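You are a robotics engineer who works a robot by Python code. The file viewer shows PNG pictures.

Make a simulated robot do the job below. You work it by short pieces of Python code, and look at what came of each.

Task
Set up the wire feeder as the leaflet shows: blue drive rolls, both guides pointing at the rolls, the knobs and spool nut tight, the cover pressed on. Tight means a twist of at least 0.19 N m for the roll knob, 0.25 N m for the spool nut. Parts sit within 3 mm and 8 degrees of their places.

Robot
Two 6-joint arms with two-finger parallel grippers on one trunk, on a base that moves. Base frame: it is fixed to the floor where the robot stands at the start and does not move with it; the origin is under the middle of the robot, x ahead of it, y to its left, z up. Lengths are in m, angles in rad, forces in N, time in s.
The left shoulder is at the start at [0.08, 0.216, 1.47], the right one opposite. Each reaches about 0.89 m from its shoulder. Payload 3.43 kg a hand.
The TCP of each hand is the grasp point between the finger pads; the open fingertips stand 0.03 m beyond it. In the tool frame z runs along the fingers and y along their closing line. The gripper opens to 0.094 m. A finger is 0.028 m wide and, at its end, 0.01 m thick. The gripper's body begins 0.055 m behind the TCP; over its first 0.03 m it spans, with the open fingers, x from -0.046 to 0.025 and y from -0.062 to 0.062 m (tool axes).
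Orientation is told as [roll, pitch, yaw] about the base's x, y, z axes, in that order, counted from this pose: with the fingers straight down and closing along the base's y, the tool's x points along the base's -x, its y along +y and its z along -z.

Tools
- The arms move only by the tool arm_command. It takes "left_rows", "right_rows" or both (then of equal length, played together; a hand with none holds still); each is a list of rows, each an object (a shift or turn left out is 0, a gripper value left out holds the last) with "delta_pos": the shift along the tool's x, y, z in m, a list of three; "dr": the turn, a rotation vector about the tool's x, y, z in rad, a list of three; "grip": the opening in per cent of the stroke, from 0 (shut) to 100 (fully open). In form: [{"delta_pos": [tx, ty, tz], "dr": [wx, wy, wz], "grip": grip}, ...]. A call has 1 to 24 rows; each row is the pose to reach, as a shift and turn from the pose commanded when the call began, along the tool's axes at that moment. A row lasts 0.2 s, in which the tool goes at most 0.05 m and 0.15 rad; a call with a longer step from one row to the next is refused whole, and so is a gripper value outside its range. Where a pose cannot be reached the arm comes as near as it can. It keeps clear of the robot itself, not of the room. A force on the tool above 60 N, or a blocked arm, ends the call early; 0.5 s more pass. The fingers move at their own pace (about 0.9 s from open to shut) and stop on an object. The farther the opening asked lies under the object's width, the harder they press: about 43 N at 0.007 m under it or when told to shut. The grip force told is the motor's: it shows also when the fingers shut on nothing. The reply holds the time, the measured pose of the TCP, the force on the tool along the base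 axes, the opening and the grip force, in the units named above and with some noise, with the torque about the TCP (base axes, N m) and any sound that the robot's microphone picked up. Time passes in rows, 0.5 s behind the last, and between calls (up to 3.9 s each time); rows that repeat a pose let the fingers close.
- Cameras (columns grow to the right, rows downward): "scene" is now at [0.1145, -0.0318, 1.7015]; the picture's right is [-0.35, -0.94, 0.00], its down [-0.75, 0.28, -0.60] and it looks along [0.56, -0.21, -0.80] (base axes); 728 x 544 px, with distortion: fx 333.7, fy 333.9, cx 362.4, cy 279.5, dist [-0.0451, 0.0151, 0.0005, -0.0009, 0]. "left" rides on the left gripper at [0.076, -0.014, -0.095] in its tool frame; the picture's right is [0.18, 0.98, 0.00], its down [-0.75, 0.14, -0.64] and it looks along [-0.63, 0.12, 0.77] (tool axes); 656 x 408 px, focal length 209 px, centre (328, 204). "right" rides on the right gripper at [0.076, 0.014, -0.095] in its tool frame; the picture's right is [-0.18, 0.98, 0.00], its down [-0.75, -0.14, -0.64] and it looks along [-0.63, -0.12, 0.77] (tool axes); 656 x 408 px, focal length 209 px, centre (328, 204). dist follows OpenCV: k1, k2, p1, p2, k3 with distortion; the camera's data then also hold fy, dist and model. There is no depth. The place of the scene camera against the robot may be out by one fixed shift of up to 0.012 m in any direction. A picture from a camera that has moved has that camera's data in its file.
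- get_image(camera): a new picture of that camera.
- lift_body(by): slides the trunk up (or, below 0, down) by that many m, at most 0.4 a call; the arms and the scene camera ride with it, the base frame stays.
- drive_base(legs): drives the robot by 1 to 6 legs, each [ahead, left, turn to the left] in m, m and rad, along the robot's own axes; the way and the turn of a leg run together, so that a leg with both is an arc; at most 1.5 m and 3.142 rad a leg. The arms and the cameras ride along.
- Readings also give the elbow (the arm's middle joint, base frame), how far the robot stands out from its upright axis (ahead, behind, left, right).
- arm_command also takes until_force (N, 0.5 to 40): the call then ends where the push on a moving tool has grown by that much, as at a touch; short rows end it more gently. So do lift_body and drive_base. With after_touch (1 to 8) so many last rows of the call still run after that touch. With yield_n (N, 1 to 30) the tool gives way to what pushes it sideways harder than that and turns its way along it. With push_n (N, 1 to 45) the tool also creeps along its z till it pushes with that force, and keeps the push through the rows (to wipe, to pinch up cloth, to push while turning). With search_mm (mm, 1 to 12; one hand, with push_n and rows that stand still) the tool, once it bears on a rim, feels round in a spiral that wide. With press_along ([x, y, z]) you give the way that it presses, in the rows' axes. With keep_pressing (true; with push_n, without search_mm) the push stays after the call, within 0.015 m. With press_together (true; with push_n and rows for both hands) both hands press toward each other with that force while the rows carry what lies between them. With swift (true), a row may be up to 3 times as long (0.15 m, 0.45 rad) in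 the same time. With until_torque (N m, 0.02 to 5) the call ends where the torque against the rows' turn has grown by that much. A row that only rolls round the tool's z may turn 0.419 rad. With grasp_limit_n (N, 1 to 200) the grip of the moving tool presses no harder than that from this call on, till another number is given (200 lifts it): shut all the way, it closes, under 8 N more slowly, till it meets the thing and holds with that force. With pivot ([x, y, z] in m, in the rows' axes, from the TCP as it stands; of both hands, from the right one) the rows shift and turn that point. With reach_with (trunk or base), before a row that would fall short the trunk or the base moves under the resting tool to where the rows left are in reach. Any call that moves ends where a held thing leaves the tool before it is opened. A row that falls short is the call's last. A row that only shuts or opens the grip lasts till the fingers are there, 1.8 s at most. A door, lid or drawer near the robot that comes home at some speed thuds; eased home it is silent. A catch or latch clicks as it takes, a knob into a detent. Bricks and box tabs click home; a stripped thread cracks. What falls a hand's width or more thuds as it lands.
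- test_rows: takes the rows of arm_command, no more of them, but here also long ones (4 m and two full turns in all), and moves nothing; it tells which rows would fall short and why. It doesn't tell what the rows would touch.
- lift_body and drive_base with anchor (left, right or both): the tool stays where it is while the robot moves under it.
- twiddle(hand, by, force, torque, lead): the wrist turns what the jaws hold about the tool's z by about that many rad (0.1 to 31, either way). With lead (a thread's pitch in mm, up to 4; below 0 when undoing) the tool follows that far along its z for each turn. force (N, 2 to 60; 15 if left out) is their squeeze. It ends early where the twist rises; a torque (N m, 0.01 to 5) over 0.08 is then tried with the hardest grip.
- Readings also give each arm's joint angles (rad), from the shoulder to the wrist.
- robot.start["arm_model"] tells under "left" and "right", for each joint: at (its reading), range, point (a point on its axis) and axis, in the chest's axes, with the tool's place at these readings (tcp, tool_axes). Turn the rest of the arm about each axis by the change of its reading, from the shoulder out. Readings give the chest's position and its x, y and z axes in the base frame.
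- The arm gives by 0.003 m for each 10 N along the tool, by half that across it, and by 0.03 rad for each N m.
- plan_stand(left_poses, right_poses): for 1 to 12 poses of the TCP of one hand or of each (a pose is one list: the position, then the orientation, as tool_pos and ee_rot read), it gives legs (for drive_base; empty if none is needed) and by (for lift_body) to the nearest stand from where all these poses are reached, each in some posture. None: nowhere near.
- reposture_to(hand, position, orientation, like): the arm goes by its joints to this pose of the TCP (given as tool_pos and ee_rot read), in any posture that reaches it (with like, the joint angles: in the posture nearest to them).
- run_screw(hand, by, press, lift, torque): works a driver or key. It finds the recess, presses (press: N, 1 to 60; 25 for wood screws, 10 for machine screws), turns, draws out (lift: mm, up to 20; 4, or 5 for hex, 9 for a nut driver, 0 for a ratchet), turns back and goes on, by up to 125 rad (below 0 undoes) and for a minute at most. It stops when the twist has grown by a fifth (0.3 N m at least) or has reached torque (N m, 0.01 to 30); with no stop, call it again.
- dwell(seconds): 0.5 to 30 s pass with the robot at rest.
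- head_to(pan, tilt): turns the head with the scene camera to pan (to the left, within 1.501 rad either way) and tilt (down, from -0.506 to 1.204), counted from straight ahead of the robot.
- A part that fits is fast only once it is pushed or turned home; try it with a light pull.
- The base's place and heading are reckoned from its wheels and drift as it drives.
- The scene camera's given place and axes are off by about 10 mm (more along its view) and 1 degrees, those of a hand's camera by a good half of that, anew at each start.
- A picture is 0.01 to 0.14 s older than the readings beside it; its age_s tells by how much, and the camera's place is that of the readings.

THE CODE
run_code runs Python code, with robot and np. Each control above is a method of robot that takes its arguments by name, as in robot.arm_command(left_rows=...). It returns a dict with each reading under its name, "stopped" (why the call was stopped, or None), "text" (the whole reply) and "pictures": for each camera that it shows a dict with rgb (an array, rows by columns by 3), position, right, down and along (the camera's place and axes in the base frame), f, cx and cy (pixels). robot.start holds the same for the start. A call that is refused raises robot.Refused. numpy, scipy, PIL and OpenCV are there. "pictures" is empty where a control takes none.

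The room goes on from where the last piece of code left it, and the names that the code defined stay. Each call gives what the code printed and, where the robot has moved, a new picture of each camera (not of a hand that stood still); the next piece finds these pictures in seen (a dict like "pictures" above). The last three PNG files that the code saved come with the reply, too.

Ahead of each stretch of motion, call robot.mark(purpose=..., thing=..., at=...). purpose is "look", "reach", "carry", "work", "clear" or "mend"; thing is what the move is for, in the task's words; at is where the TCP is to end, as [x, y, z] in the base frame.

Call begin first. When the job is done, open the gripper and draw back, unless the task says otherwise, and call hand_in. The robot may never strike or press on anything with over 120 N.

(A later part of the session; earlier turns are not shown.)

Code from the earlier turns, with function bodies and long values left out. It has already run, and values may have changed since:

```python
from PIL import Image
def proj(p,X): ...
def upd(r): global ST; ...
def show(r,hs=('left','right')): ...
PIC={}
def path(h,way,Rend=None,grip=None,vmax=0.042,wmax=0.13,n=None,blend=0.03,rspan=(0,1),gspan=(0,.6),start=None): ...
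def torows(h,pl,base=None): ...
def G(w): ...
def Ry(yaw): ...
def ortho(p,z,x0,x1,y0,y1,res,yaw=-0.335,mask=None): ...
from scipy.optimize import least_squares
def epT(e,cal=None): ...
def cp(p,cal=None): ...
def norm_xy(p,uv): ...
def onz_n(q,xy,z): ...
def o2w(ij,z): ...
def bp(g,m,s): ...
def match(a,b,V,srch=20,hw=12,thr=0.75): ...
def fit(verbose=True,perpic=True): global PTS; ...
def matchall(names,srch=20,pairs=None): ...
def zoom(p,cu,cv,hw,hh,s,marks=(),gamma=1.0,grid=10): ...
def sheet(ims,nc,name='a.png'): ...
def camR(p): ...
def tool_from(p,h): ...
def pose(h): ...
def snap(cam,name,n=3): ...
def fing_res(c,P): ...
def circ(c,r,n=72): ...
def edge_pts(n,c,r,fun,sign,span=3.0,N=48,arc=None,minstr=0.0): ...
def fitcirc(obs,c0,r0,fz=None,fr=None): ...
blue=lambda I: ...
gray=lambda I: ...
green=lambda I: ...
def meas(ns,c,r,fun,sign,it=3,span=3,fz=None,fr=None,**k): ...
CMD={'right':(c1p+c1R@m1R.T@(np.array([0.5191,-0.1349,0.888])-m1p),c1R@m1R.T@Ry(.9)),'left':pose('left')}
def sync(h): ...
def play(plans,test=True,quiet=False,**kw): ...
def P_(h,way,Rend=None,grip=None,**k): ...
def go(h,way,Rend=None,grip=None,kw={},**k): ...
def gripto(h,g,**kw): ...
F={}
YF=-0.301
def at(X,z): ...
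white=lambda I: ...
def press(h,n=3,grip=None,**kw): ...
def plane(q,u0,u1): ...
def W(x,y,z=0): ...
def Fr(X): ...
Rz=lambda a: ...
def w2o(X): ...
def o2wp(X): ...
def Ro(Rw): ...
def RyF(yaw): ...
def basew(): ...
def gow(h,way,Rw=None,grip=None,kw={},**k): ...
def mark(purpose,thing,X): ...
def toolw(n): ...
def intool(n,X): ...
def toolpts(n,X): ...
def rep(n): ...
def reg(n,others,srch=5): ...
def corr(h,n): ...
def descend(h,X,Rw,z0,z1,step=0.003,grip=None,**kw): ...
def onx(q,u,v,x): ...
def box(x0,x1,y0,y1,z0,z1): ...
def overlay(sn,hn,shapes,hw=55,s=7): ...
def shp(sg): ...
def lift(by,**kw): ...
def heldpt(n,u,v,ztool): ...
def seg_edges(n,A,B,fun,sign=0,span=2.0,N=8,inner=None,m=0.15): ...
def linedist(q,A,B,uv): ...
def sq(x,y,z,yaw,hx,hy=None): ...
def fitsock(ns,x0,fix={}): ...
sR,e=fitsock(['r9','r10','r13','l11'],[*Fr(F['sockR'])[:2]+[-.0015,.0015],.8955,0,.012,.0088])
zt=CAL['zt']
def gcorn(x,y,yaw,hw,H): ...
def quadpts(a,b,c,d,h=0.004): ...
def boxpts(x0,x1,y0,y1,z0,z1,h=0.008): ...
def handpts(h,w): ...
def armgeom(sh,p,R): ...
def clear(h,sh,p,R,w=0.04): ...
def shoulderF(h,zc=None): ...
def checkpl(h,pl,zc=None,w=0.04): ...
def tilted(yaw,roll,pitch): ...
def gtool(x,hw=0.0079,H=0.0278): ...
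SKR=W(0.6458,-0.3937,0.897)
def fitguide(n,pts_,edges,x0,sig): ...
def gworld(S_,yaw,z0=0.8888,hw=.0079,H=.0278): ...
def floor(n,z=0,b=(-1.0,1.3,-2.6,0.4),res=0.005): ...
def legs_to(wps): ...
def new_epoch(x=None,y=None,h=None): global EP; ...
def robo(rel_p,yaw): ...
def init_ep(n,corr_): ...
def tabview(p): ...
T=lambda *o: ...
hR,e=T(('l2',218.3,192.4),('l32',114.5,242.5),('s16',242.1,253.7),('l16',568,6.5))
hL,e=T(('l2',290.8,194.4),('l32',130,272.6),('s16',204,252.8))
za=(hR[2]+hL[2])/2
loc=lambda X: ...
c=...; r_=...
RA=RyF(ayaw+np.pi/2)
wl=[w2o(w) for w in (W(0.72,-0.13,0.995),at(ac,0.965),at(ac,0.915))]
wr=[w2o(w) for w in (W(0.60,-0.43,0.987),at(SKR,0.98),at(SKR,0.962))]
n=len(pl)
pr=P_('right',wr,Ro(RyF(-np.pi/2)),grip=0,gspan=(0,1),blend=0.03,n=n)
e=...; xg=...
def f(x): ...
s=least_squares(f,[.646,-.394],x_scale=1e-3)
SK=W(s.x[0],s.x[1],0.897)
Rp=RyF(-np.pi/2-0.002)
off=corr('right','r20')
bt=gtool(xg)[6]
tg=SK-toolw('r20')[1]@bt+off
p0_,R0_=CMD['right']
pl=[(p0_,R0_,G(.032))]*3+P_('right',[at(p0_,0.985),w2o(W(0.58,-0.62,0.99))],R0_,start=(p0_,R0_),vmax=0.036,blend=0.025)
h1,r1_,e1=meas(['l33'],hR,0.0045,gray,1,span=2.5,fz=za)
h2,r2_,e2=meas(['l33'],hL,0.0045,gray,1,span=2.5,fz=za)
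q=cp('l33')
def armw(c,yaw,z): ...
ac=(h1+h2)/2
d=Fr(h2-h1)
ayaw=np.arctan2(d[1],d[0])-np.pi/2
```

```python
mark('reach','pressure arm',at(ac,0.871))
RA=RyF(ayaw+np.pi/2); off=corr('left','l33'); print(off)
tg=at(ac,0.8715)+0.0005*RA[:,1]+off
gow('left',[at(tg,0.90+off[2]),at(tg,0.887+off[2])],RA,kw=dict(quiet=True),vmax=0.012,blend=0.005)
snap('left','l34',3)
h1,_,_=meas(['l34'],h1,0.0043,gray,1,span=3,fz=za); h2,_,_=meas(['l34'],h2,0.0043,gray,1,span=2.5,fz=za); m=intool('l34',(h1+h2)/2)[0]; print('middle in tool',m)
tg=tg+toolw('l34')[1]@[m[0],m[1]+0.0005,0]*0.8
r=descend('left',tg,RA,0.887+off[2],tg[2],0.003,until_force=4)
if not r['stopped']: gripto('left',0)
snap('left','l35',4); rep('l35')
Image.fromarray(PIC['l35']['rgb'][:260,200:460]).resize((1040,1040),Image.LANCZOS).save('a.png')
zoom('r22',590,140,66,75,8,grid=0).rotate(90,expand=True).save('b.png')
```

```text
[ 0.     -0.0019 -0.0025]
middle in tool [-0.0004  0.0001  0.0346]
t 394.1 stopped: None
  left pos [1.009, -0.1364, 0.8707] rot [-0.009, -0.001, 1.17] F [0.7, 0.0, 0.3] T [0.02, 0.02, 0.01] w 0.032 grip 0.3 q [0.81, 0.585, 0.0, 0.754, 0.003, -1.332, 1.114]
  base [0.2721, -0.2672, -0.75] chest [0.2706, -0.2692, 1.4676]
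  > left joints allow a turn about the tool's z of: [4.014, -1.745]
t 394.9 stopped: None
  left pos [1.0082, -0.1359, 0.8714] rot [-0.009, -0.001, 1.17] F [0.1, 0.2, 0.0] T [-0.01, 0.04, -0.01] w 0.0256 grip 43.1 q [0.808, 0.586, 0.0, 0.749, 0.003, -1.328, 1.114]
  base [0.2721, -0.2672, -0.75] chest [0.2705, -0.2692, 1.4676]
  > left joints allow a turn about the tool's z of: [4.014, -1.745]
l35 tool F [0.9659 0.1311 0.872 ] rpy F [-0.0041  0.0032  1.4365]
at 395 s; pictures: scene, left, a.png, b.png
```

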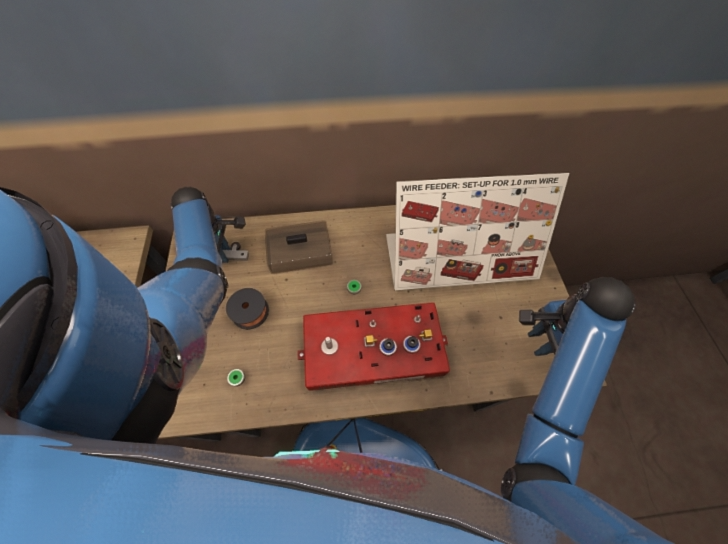

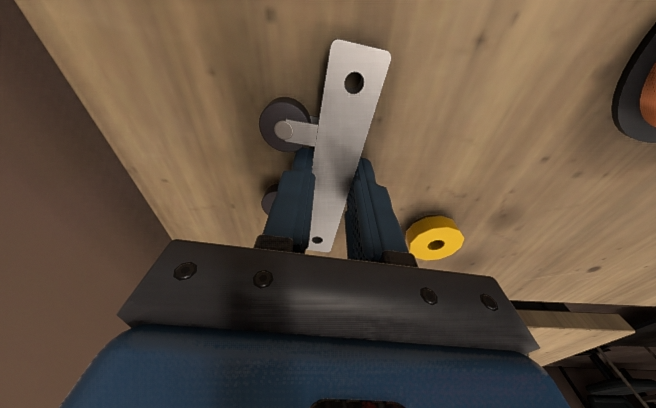

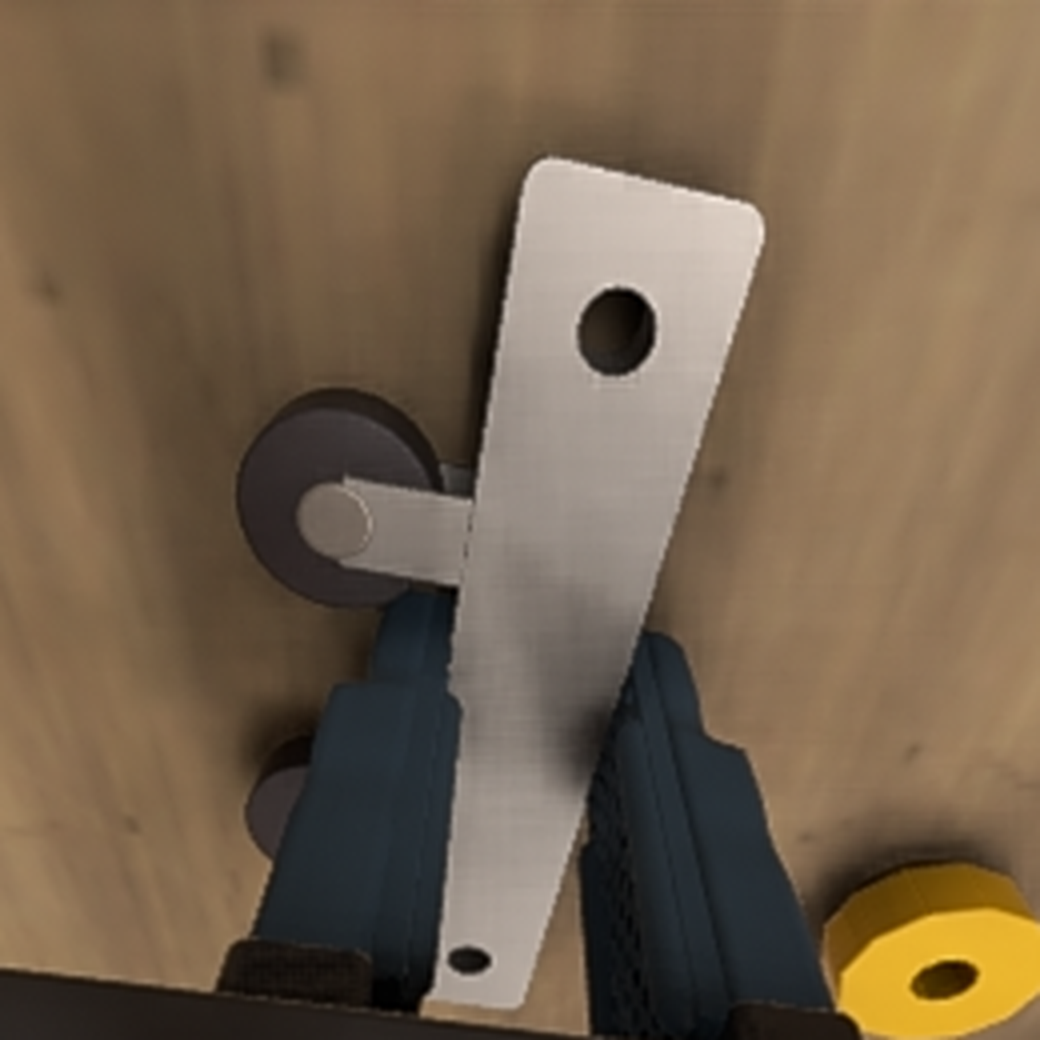

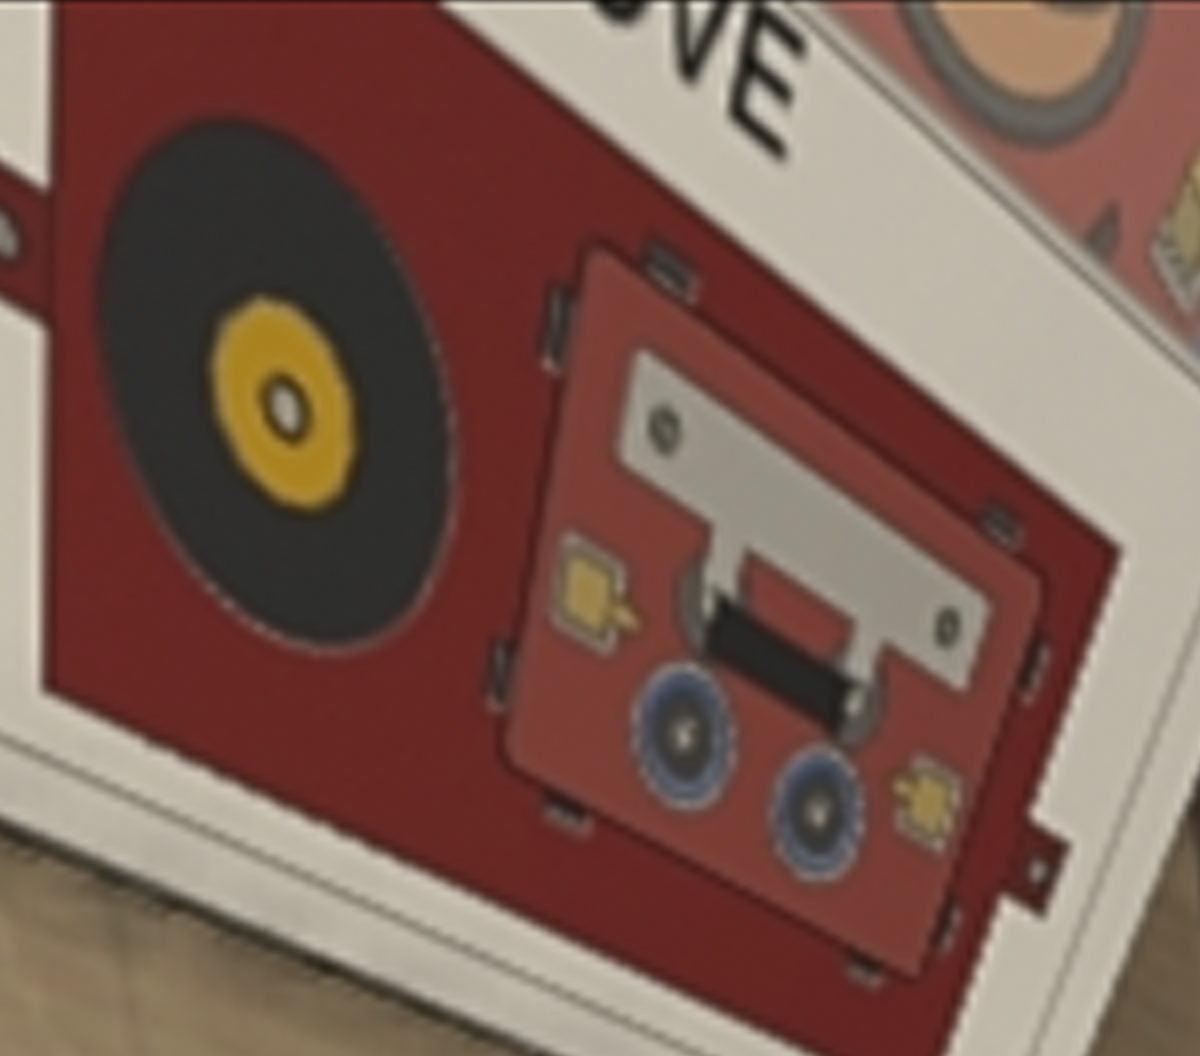

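```python
PM=(F['postL']+F['postR'])/2; d=Fr(F['postL']-F['postR']); pyaw=np.arctan2(d[1],d[0])-np.pi/2; print(Fr(PM),pyaw)
mark('carry','pressure arm',at(PM,0.925))
c0=o2wp(CMD['left'][0]); RP=RyF(pyaw-np.pi/2)
gow('left',[at(c0,0.97),W(0.83,-0.07,0.99),W(0.715,-0.29,0.985),at(PM,0.975),at(PM,0.958)],RP,grip=0,gspan=(0,1),blend=0.04,vmax=0.034,rspan=(.1,.93),wmax=0.148)
snap('left','l36',5); reg('l36',['l7','l5','s16','r20','r19']); rep('l36')
q=cp('l36')
zoom('l36',330,140,110,130,5,[proj(q,circ(F[k],.008)) for k in ('postL','postR')]+[proj(q,circ(at(F[k],.9166),.002)) for k in ('postL','postR')],grid=20).save('a.png')
```

```text
[ 0.691  -0.3236  0.8925] -0.003783082768431756
t 401.3 stopped: None
  left pos [0.6224, -0.504, 0.9595] rot [0.005, 0.0, -1.84] F [0.0, -0.6, -3.2] T [0.03, 0.02, 0.0] w 0.0256 grip 42.9 q [-0.415, 0.044, 0.0, 1.826, -0.005, -1.866, -0.675]
  base [0.2722, -0.2672, -0.75] chest [0.2706, -0.2695, 1.4676]
  > left joints allow a turn about the tool's z of: [2.269, -3.665]
l36 matches [21, 18, 22, 0, 6] corr [ 0.     -0.0007 -0.0005  0.002   0.0006 -0.001 ] zt 0.8389
l36 tool F [ 0.6894 -0.323   0.9607] rpy F [ 0.0075  0.0031 -1.5716]
at 401 s; pictures: scene, left, a.png
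```

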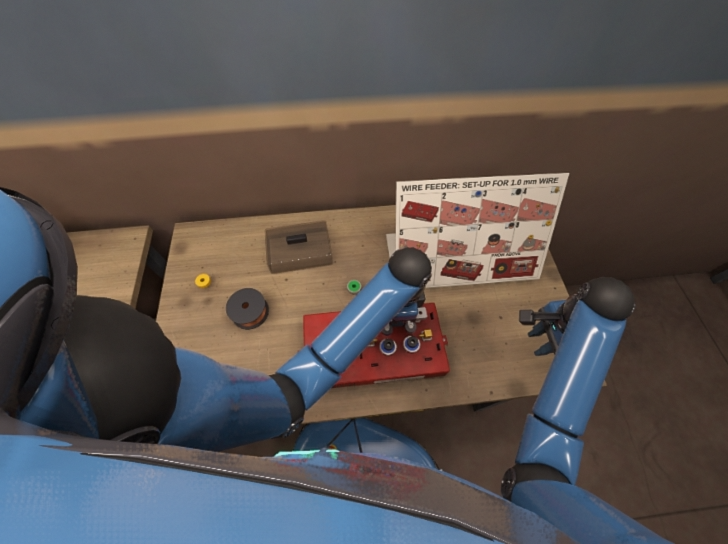

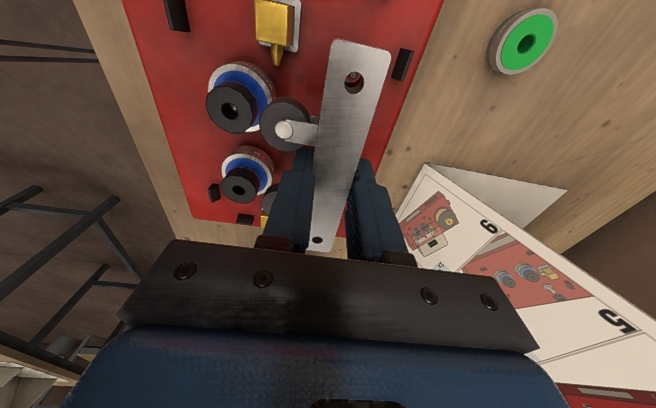

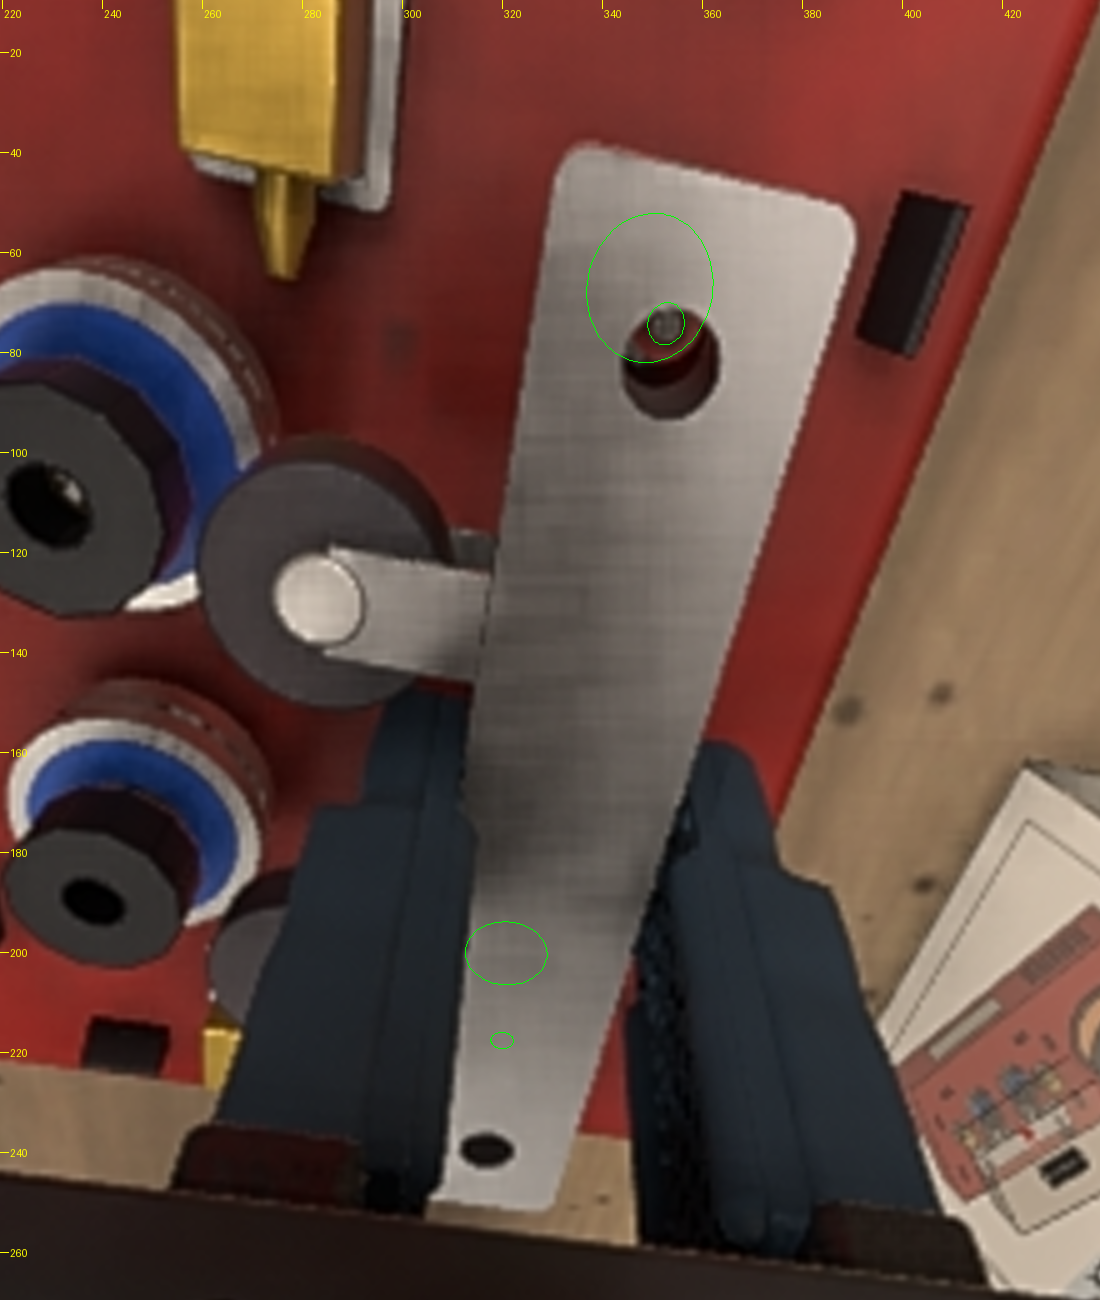

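```python
for zt_ in (0.017,0.018,0.019,0.020):
    a=heldpt('l36',353.7,82.1,zt_); b=heldpt('l36',316.8,239.5,zt_); print(zt_,a,b,np.linalg.norm(a-b))
zt_=0.0185; a=heldpt('l36',353.7,82.1,zt_)+[0,0,.014]; b=heldpt('l36',316.8,239.5,zt_)+[0,0,.014]
A,B=toolpts('l36',[a,b]); print(Fr(A),Fr(B),Fr(F['postL']),Fr(F['postR']))
d=Fr(A-B); dy=pyaw-(np.arctan2(d[1],d[0])-np.pi/2); print('yaw fix',dy)
tg=o2wp(CMD['left'][0])+(PM-(A+B)/2)*[1,1,0]; z0=tg[2]; RP2=Rz(dy)@RP
gow('left',[at(tg,z0-0.004)],RP2,kw=dict(quiet=True),n=2)
r=descend('left',tg,RP2,z0-0.004,0.915,0.0025,until_force=8)
snap('left','l37',4); rep('l37'); print('bottom',Fr(toolpts('l37',[a,b])))
zoom('l37',330,140,110,130,5,grid=20).save('a.png')
```

```text
0.017 [ 0.0558 -0.0006  0.017 ] [-0.0544 -0.0007  0.017 ] 0.11028639151493304
0.018 [ 0.0557 -0.0005  0.018 ] [-0.0556 -0.0006  0.018 ] 0.11132479681290715
0.019 [ 0.0555 -0.0003  0.019 ] [-0.0568 -0.0004  0.019 ] 0.11236320211088126
0.02 [ 0.0554 -0.0002  0.02  ] [-0.058  -0.0003  0.02  ] 0.11340160740885537
[ 0.6893 -0.2672  0.9284] [ 0.6891 -0.3791  0.928 ] [ 0.6912 -0.2678  0.8927] [ 0.6908 -0.3794  0.8924]
yaw fix -0.0020794447224525836
(resynced left)
t 405.4 stopped: stopped in row 15 (left hand): the force on the tool changed by as much as was asked; the commanded pose now lies on the row's line, as far along as the tool got
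  left pos [0.6247, -0.5046, 0.9253] rot [0.003, 0.0, -1.842] F [-0.5, -3.6, -2.8] T [0.04, 0.02, -0.02] w 0.0256 grip 43.2 q [-0.407, 0.035, 0.0, 1.724, -0.003, -1.758, -0.682]
  base [0.2722, -0.2673, -0.75] chest [0.2703, -0.2704, 1.4675]
  > left joints allow a turn about the tool's z of: [2.269, -3.665]
l37 tool F [ 0.6928 -0.323   0.9274] rpy F [ 0.0069  0.001  -1.5735]
bottom [[ 0.6928 -0.2673  0.8949]
 [ 0.6924 -0.3792  0.8948]]
at 405 s; pictures: scene, left, a.png
```

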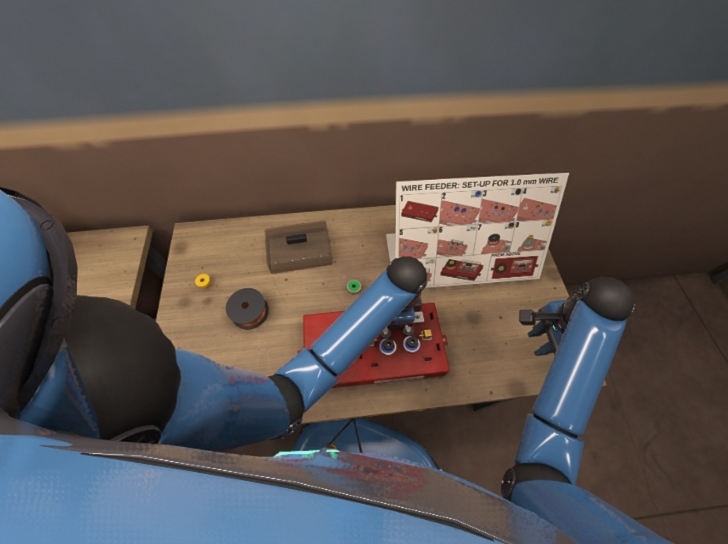

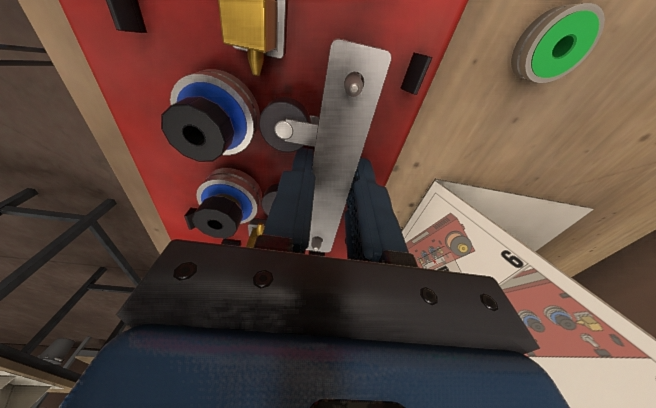

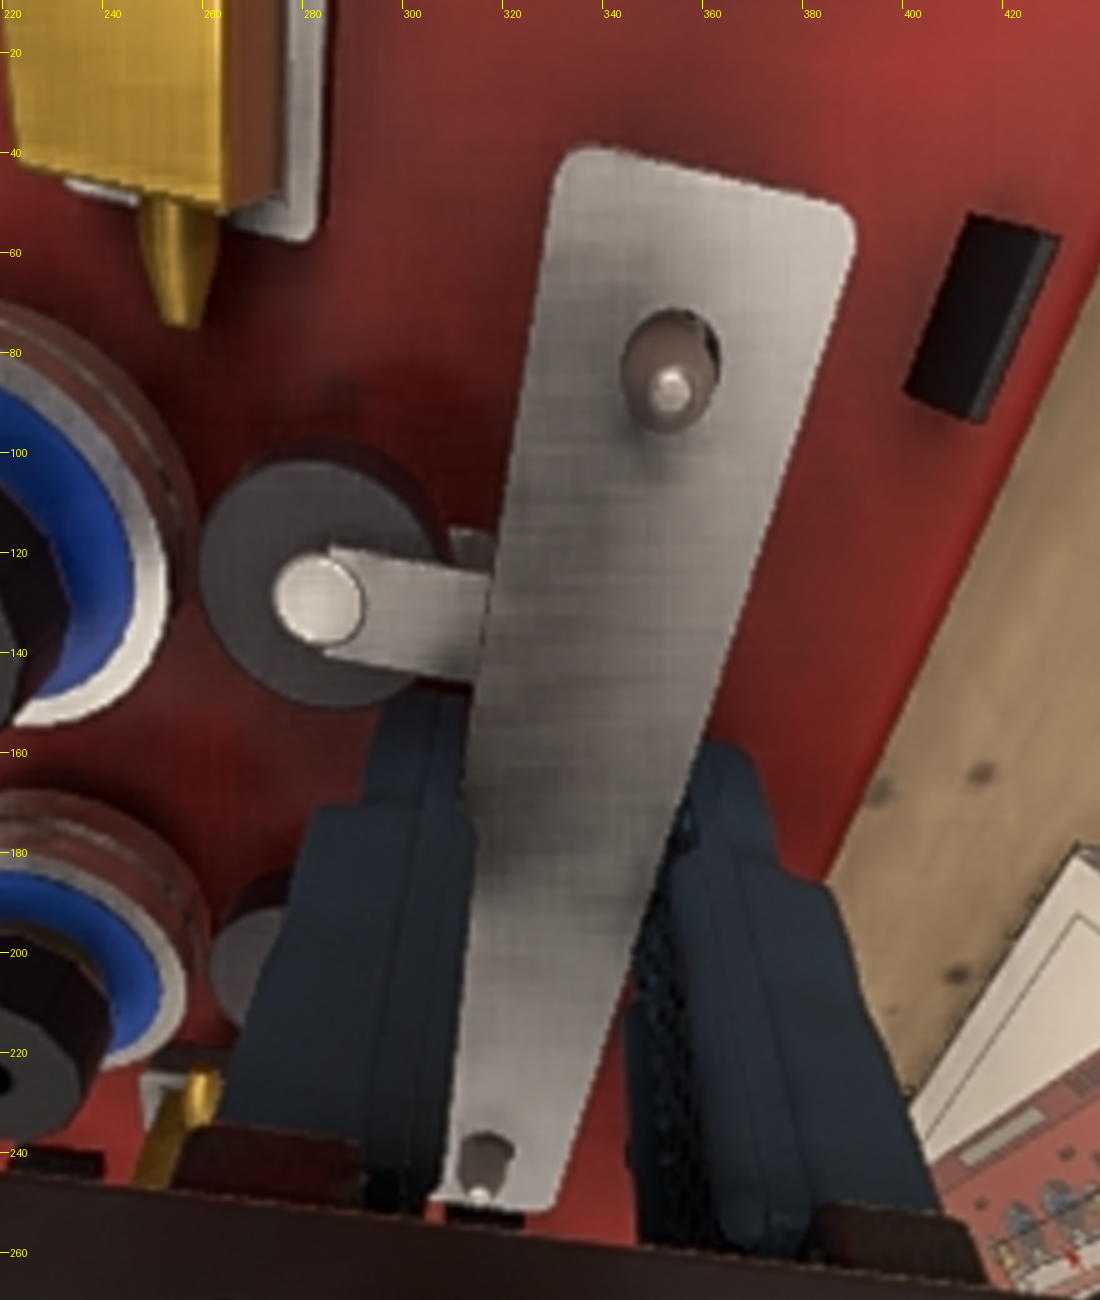

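```python
mark('clear','pressure arm',at(PM,0.985))
p0_,R0_=CMD['left']; p0_=p0_+Ro(np.eye(3))@W(-0.0006,0,-0.001)
pl=[(p0_,R0_,None)]+[(p0_,R0_,G(.0315))]*3+P_('left',[at(p0_,0.955),at(p0_,0.99)],R0_,start=(p0_,R0_),vmax=0.016)
play({'left':pl})
snap('left','l38',4); reg('l38',['l36','l7','s16']); rep('l38')
q=cp('l38'); 
a,_,e1=meas(['l38'],at(F['postL'],.9067),0.0043,gray,1,span=2,fz=.9067)
# spool
X,e=T(('l2',86.5,57),('l1',102,153),('l0',139,144),('r1',185.5,259)); print(Fr(X),e)
c,r_,e=meas(['l2','l1','l0','r1'],X,0.045,gray,0,span=4); print('top flange',Fr(c),r_,e); SPc,SPr=c,r_
ims=[zoom('l38',330,150,90,110,4,[proj(q,o) for o in armw(PM,pyaw+np.pi,0.9067)],grid=0)]
for n in ('l2','l1','l0'):
    q=cp(n); ims.append(zoom(n,*proj(q,c)[0]+[10,0],90,70,4,[proj(q,circ(c,r_)),proj(q,circ(at(c,zt+.002),r_)),proj(q,circ(c,.008))],grid=0))
sheet(ims,2)
```

```text
t 408.3 stopped: None
  left pos [0.6235, -0.5043, 0.9862] rot [0.003, 0.0, -1.842] F [-0.1, -0.5, 0.6] T [-0.04, 0.02, -0.01] w 0.0315 grip 0.0 q [-0.41, 0.063, 0.0, 1.887, -0.003, -1.948, -0.679]
  base [0.2722, -0.2672, -0.75] chest [0.2712, -0.2692, 1.468]
  > left joints allow a turn about the tool's z of: [2.269, -3.665]
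l38 matches [20, 22, 16] corr [ 0.     -0.0006  0.0004  0.0003  0.0001 -0.0014] zt 0.8389
l38 tool F [ 0.6912 -0.3229  0.9877] rpy F [ 0.0062  0.0028 -1.5722]
[0.7796 0.0511 0.8834] [array([-0.8,  0.4]), array([-0.1,  0.1]), array([ 0.6, -0.1]), array([-0., -0.])]
top flange [0.7796 0.0514 0.8837] 0.04992021999439399 0.0969734166372932
at 408 s; pictures: scene, left, a.png
```

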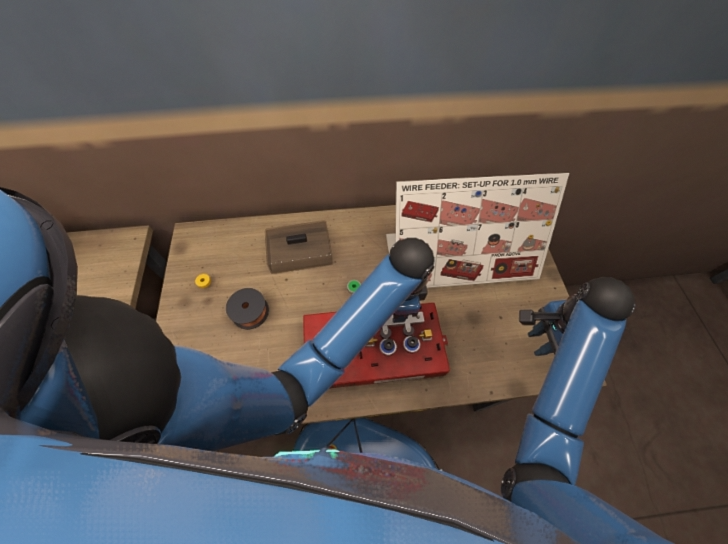

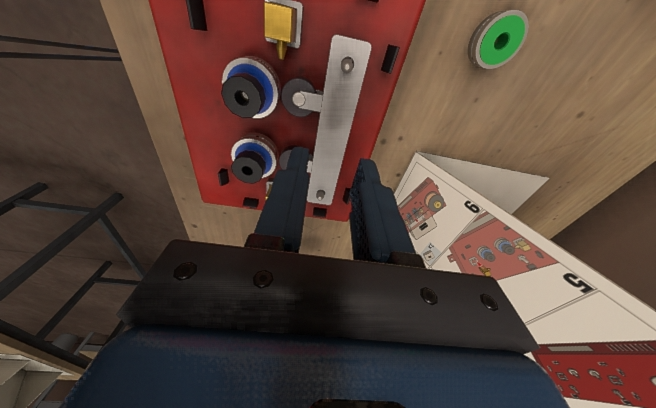

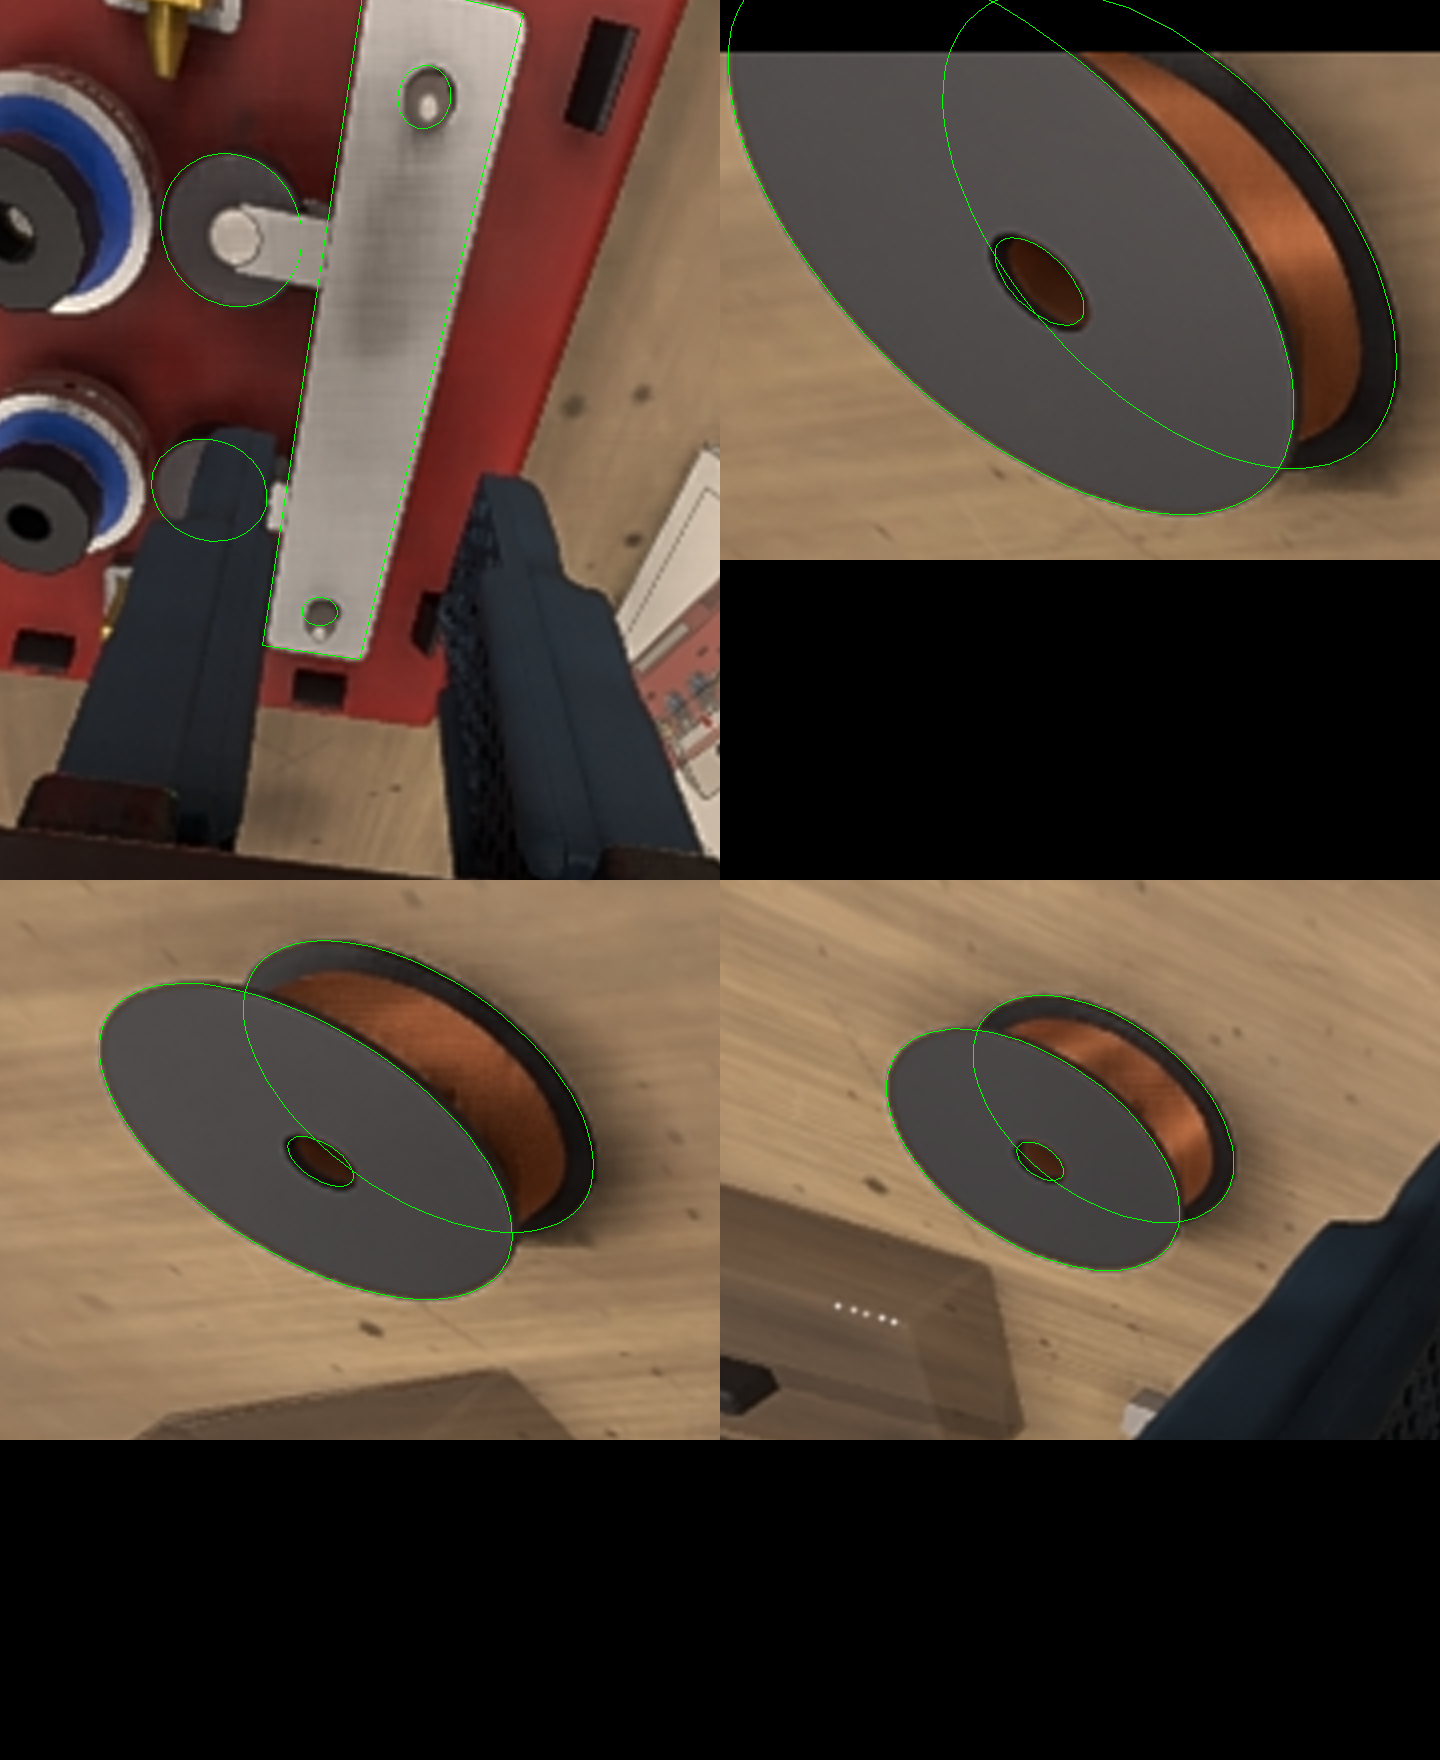

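```python
ims=[]
for n,cu,cv_ in (('l33',600,75),('r6',125,300),('r5',145,278),('l1',110,143)):
    q=cp(n); mk=[proj(q,circ(SPc,.05)),proj(q,circ(at(SPc,zt+.003),.05)),proj(q,circ(at(SPc,zt+.003),.042)),proj(q,circ(at(SPc,SPc[2]-.003),.05))]
    ims.append(zoom(n,cu,cv_,65,55,7,mk,gamma=.55,grid=0))
sheet(ims,2)
copper=lambda I:I[...,0]-I[...,2]
obs=[]
for n in ('l33','l1','l2','l0','r5','r1'):
    q=cp(n); d=q['position']-SPc; a=np.arctan2(d[1],d[0]); obs.append((n,edge_pts(n,at(SPc,zt+.003),.042,copper,-1,span=4,arc=(a-1.0,a+1.0),N=20,minstr=3)))
print([len(o[1]) for o in obs]); 
for z in (.002,.003,.004): c,r_,e=fitcirc([o for o in obs if len(o[1])>3],at(SPc,zt+z),.042,fz=zt+z); print(z,Fr(c),r_,e)
c,r_,e=meas(['l2','l1','l0'],SPc,0.0085,gray,1,span=2,fz=SPc[2]); print('hole',Fr(c),r_,e)
c,r_,e=meas(['r4','l29','s17'],at(F['spin'],.8925),0.02,white,-1,span=2); print('spindle disc',Fr(c),r_,e); F['spin']=c
sheet([zoom('r4',215,135,40,40,9,gamma=.8,grid=5),zoom('l14',120,240,45,40,9,gamma=.8,grid=5)],2,'b.png')
```

```text
[13, 20, 19, 20, 15, 15]
0.002 [0.7796 0.0519 0.8409] 0.04037432572620215 0.19583470086257876
0.003 [0.7796 0.0516 0.8419] 0.04128093717278487 0.09250371804412252
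0.004 [0.7794 0.0513 0.8429] 0.042201292028634506 0.08604127087254258
hole [0.7798 0.0512 0.8837] 0.008899430378566383 0.06465474437531914
spindle disc [ 0.6469 -0.1573  0.8912] 0.019934790660192415 0.14219660484991886
at 408 s; pictures: a.png, b.png
```

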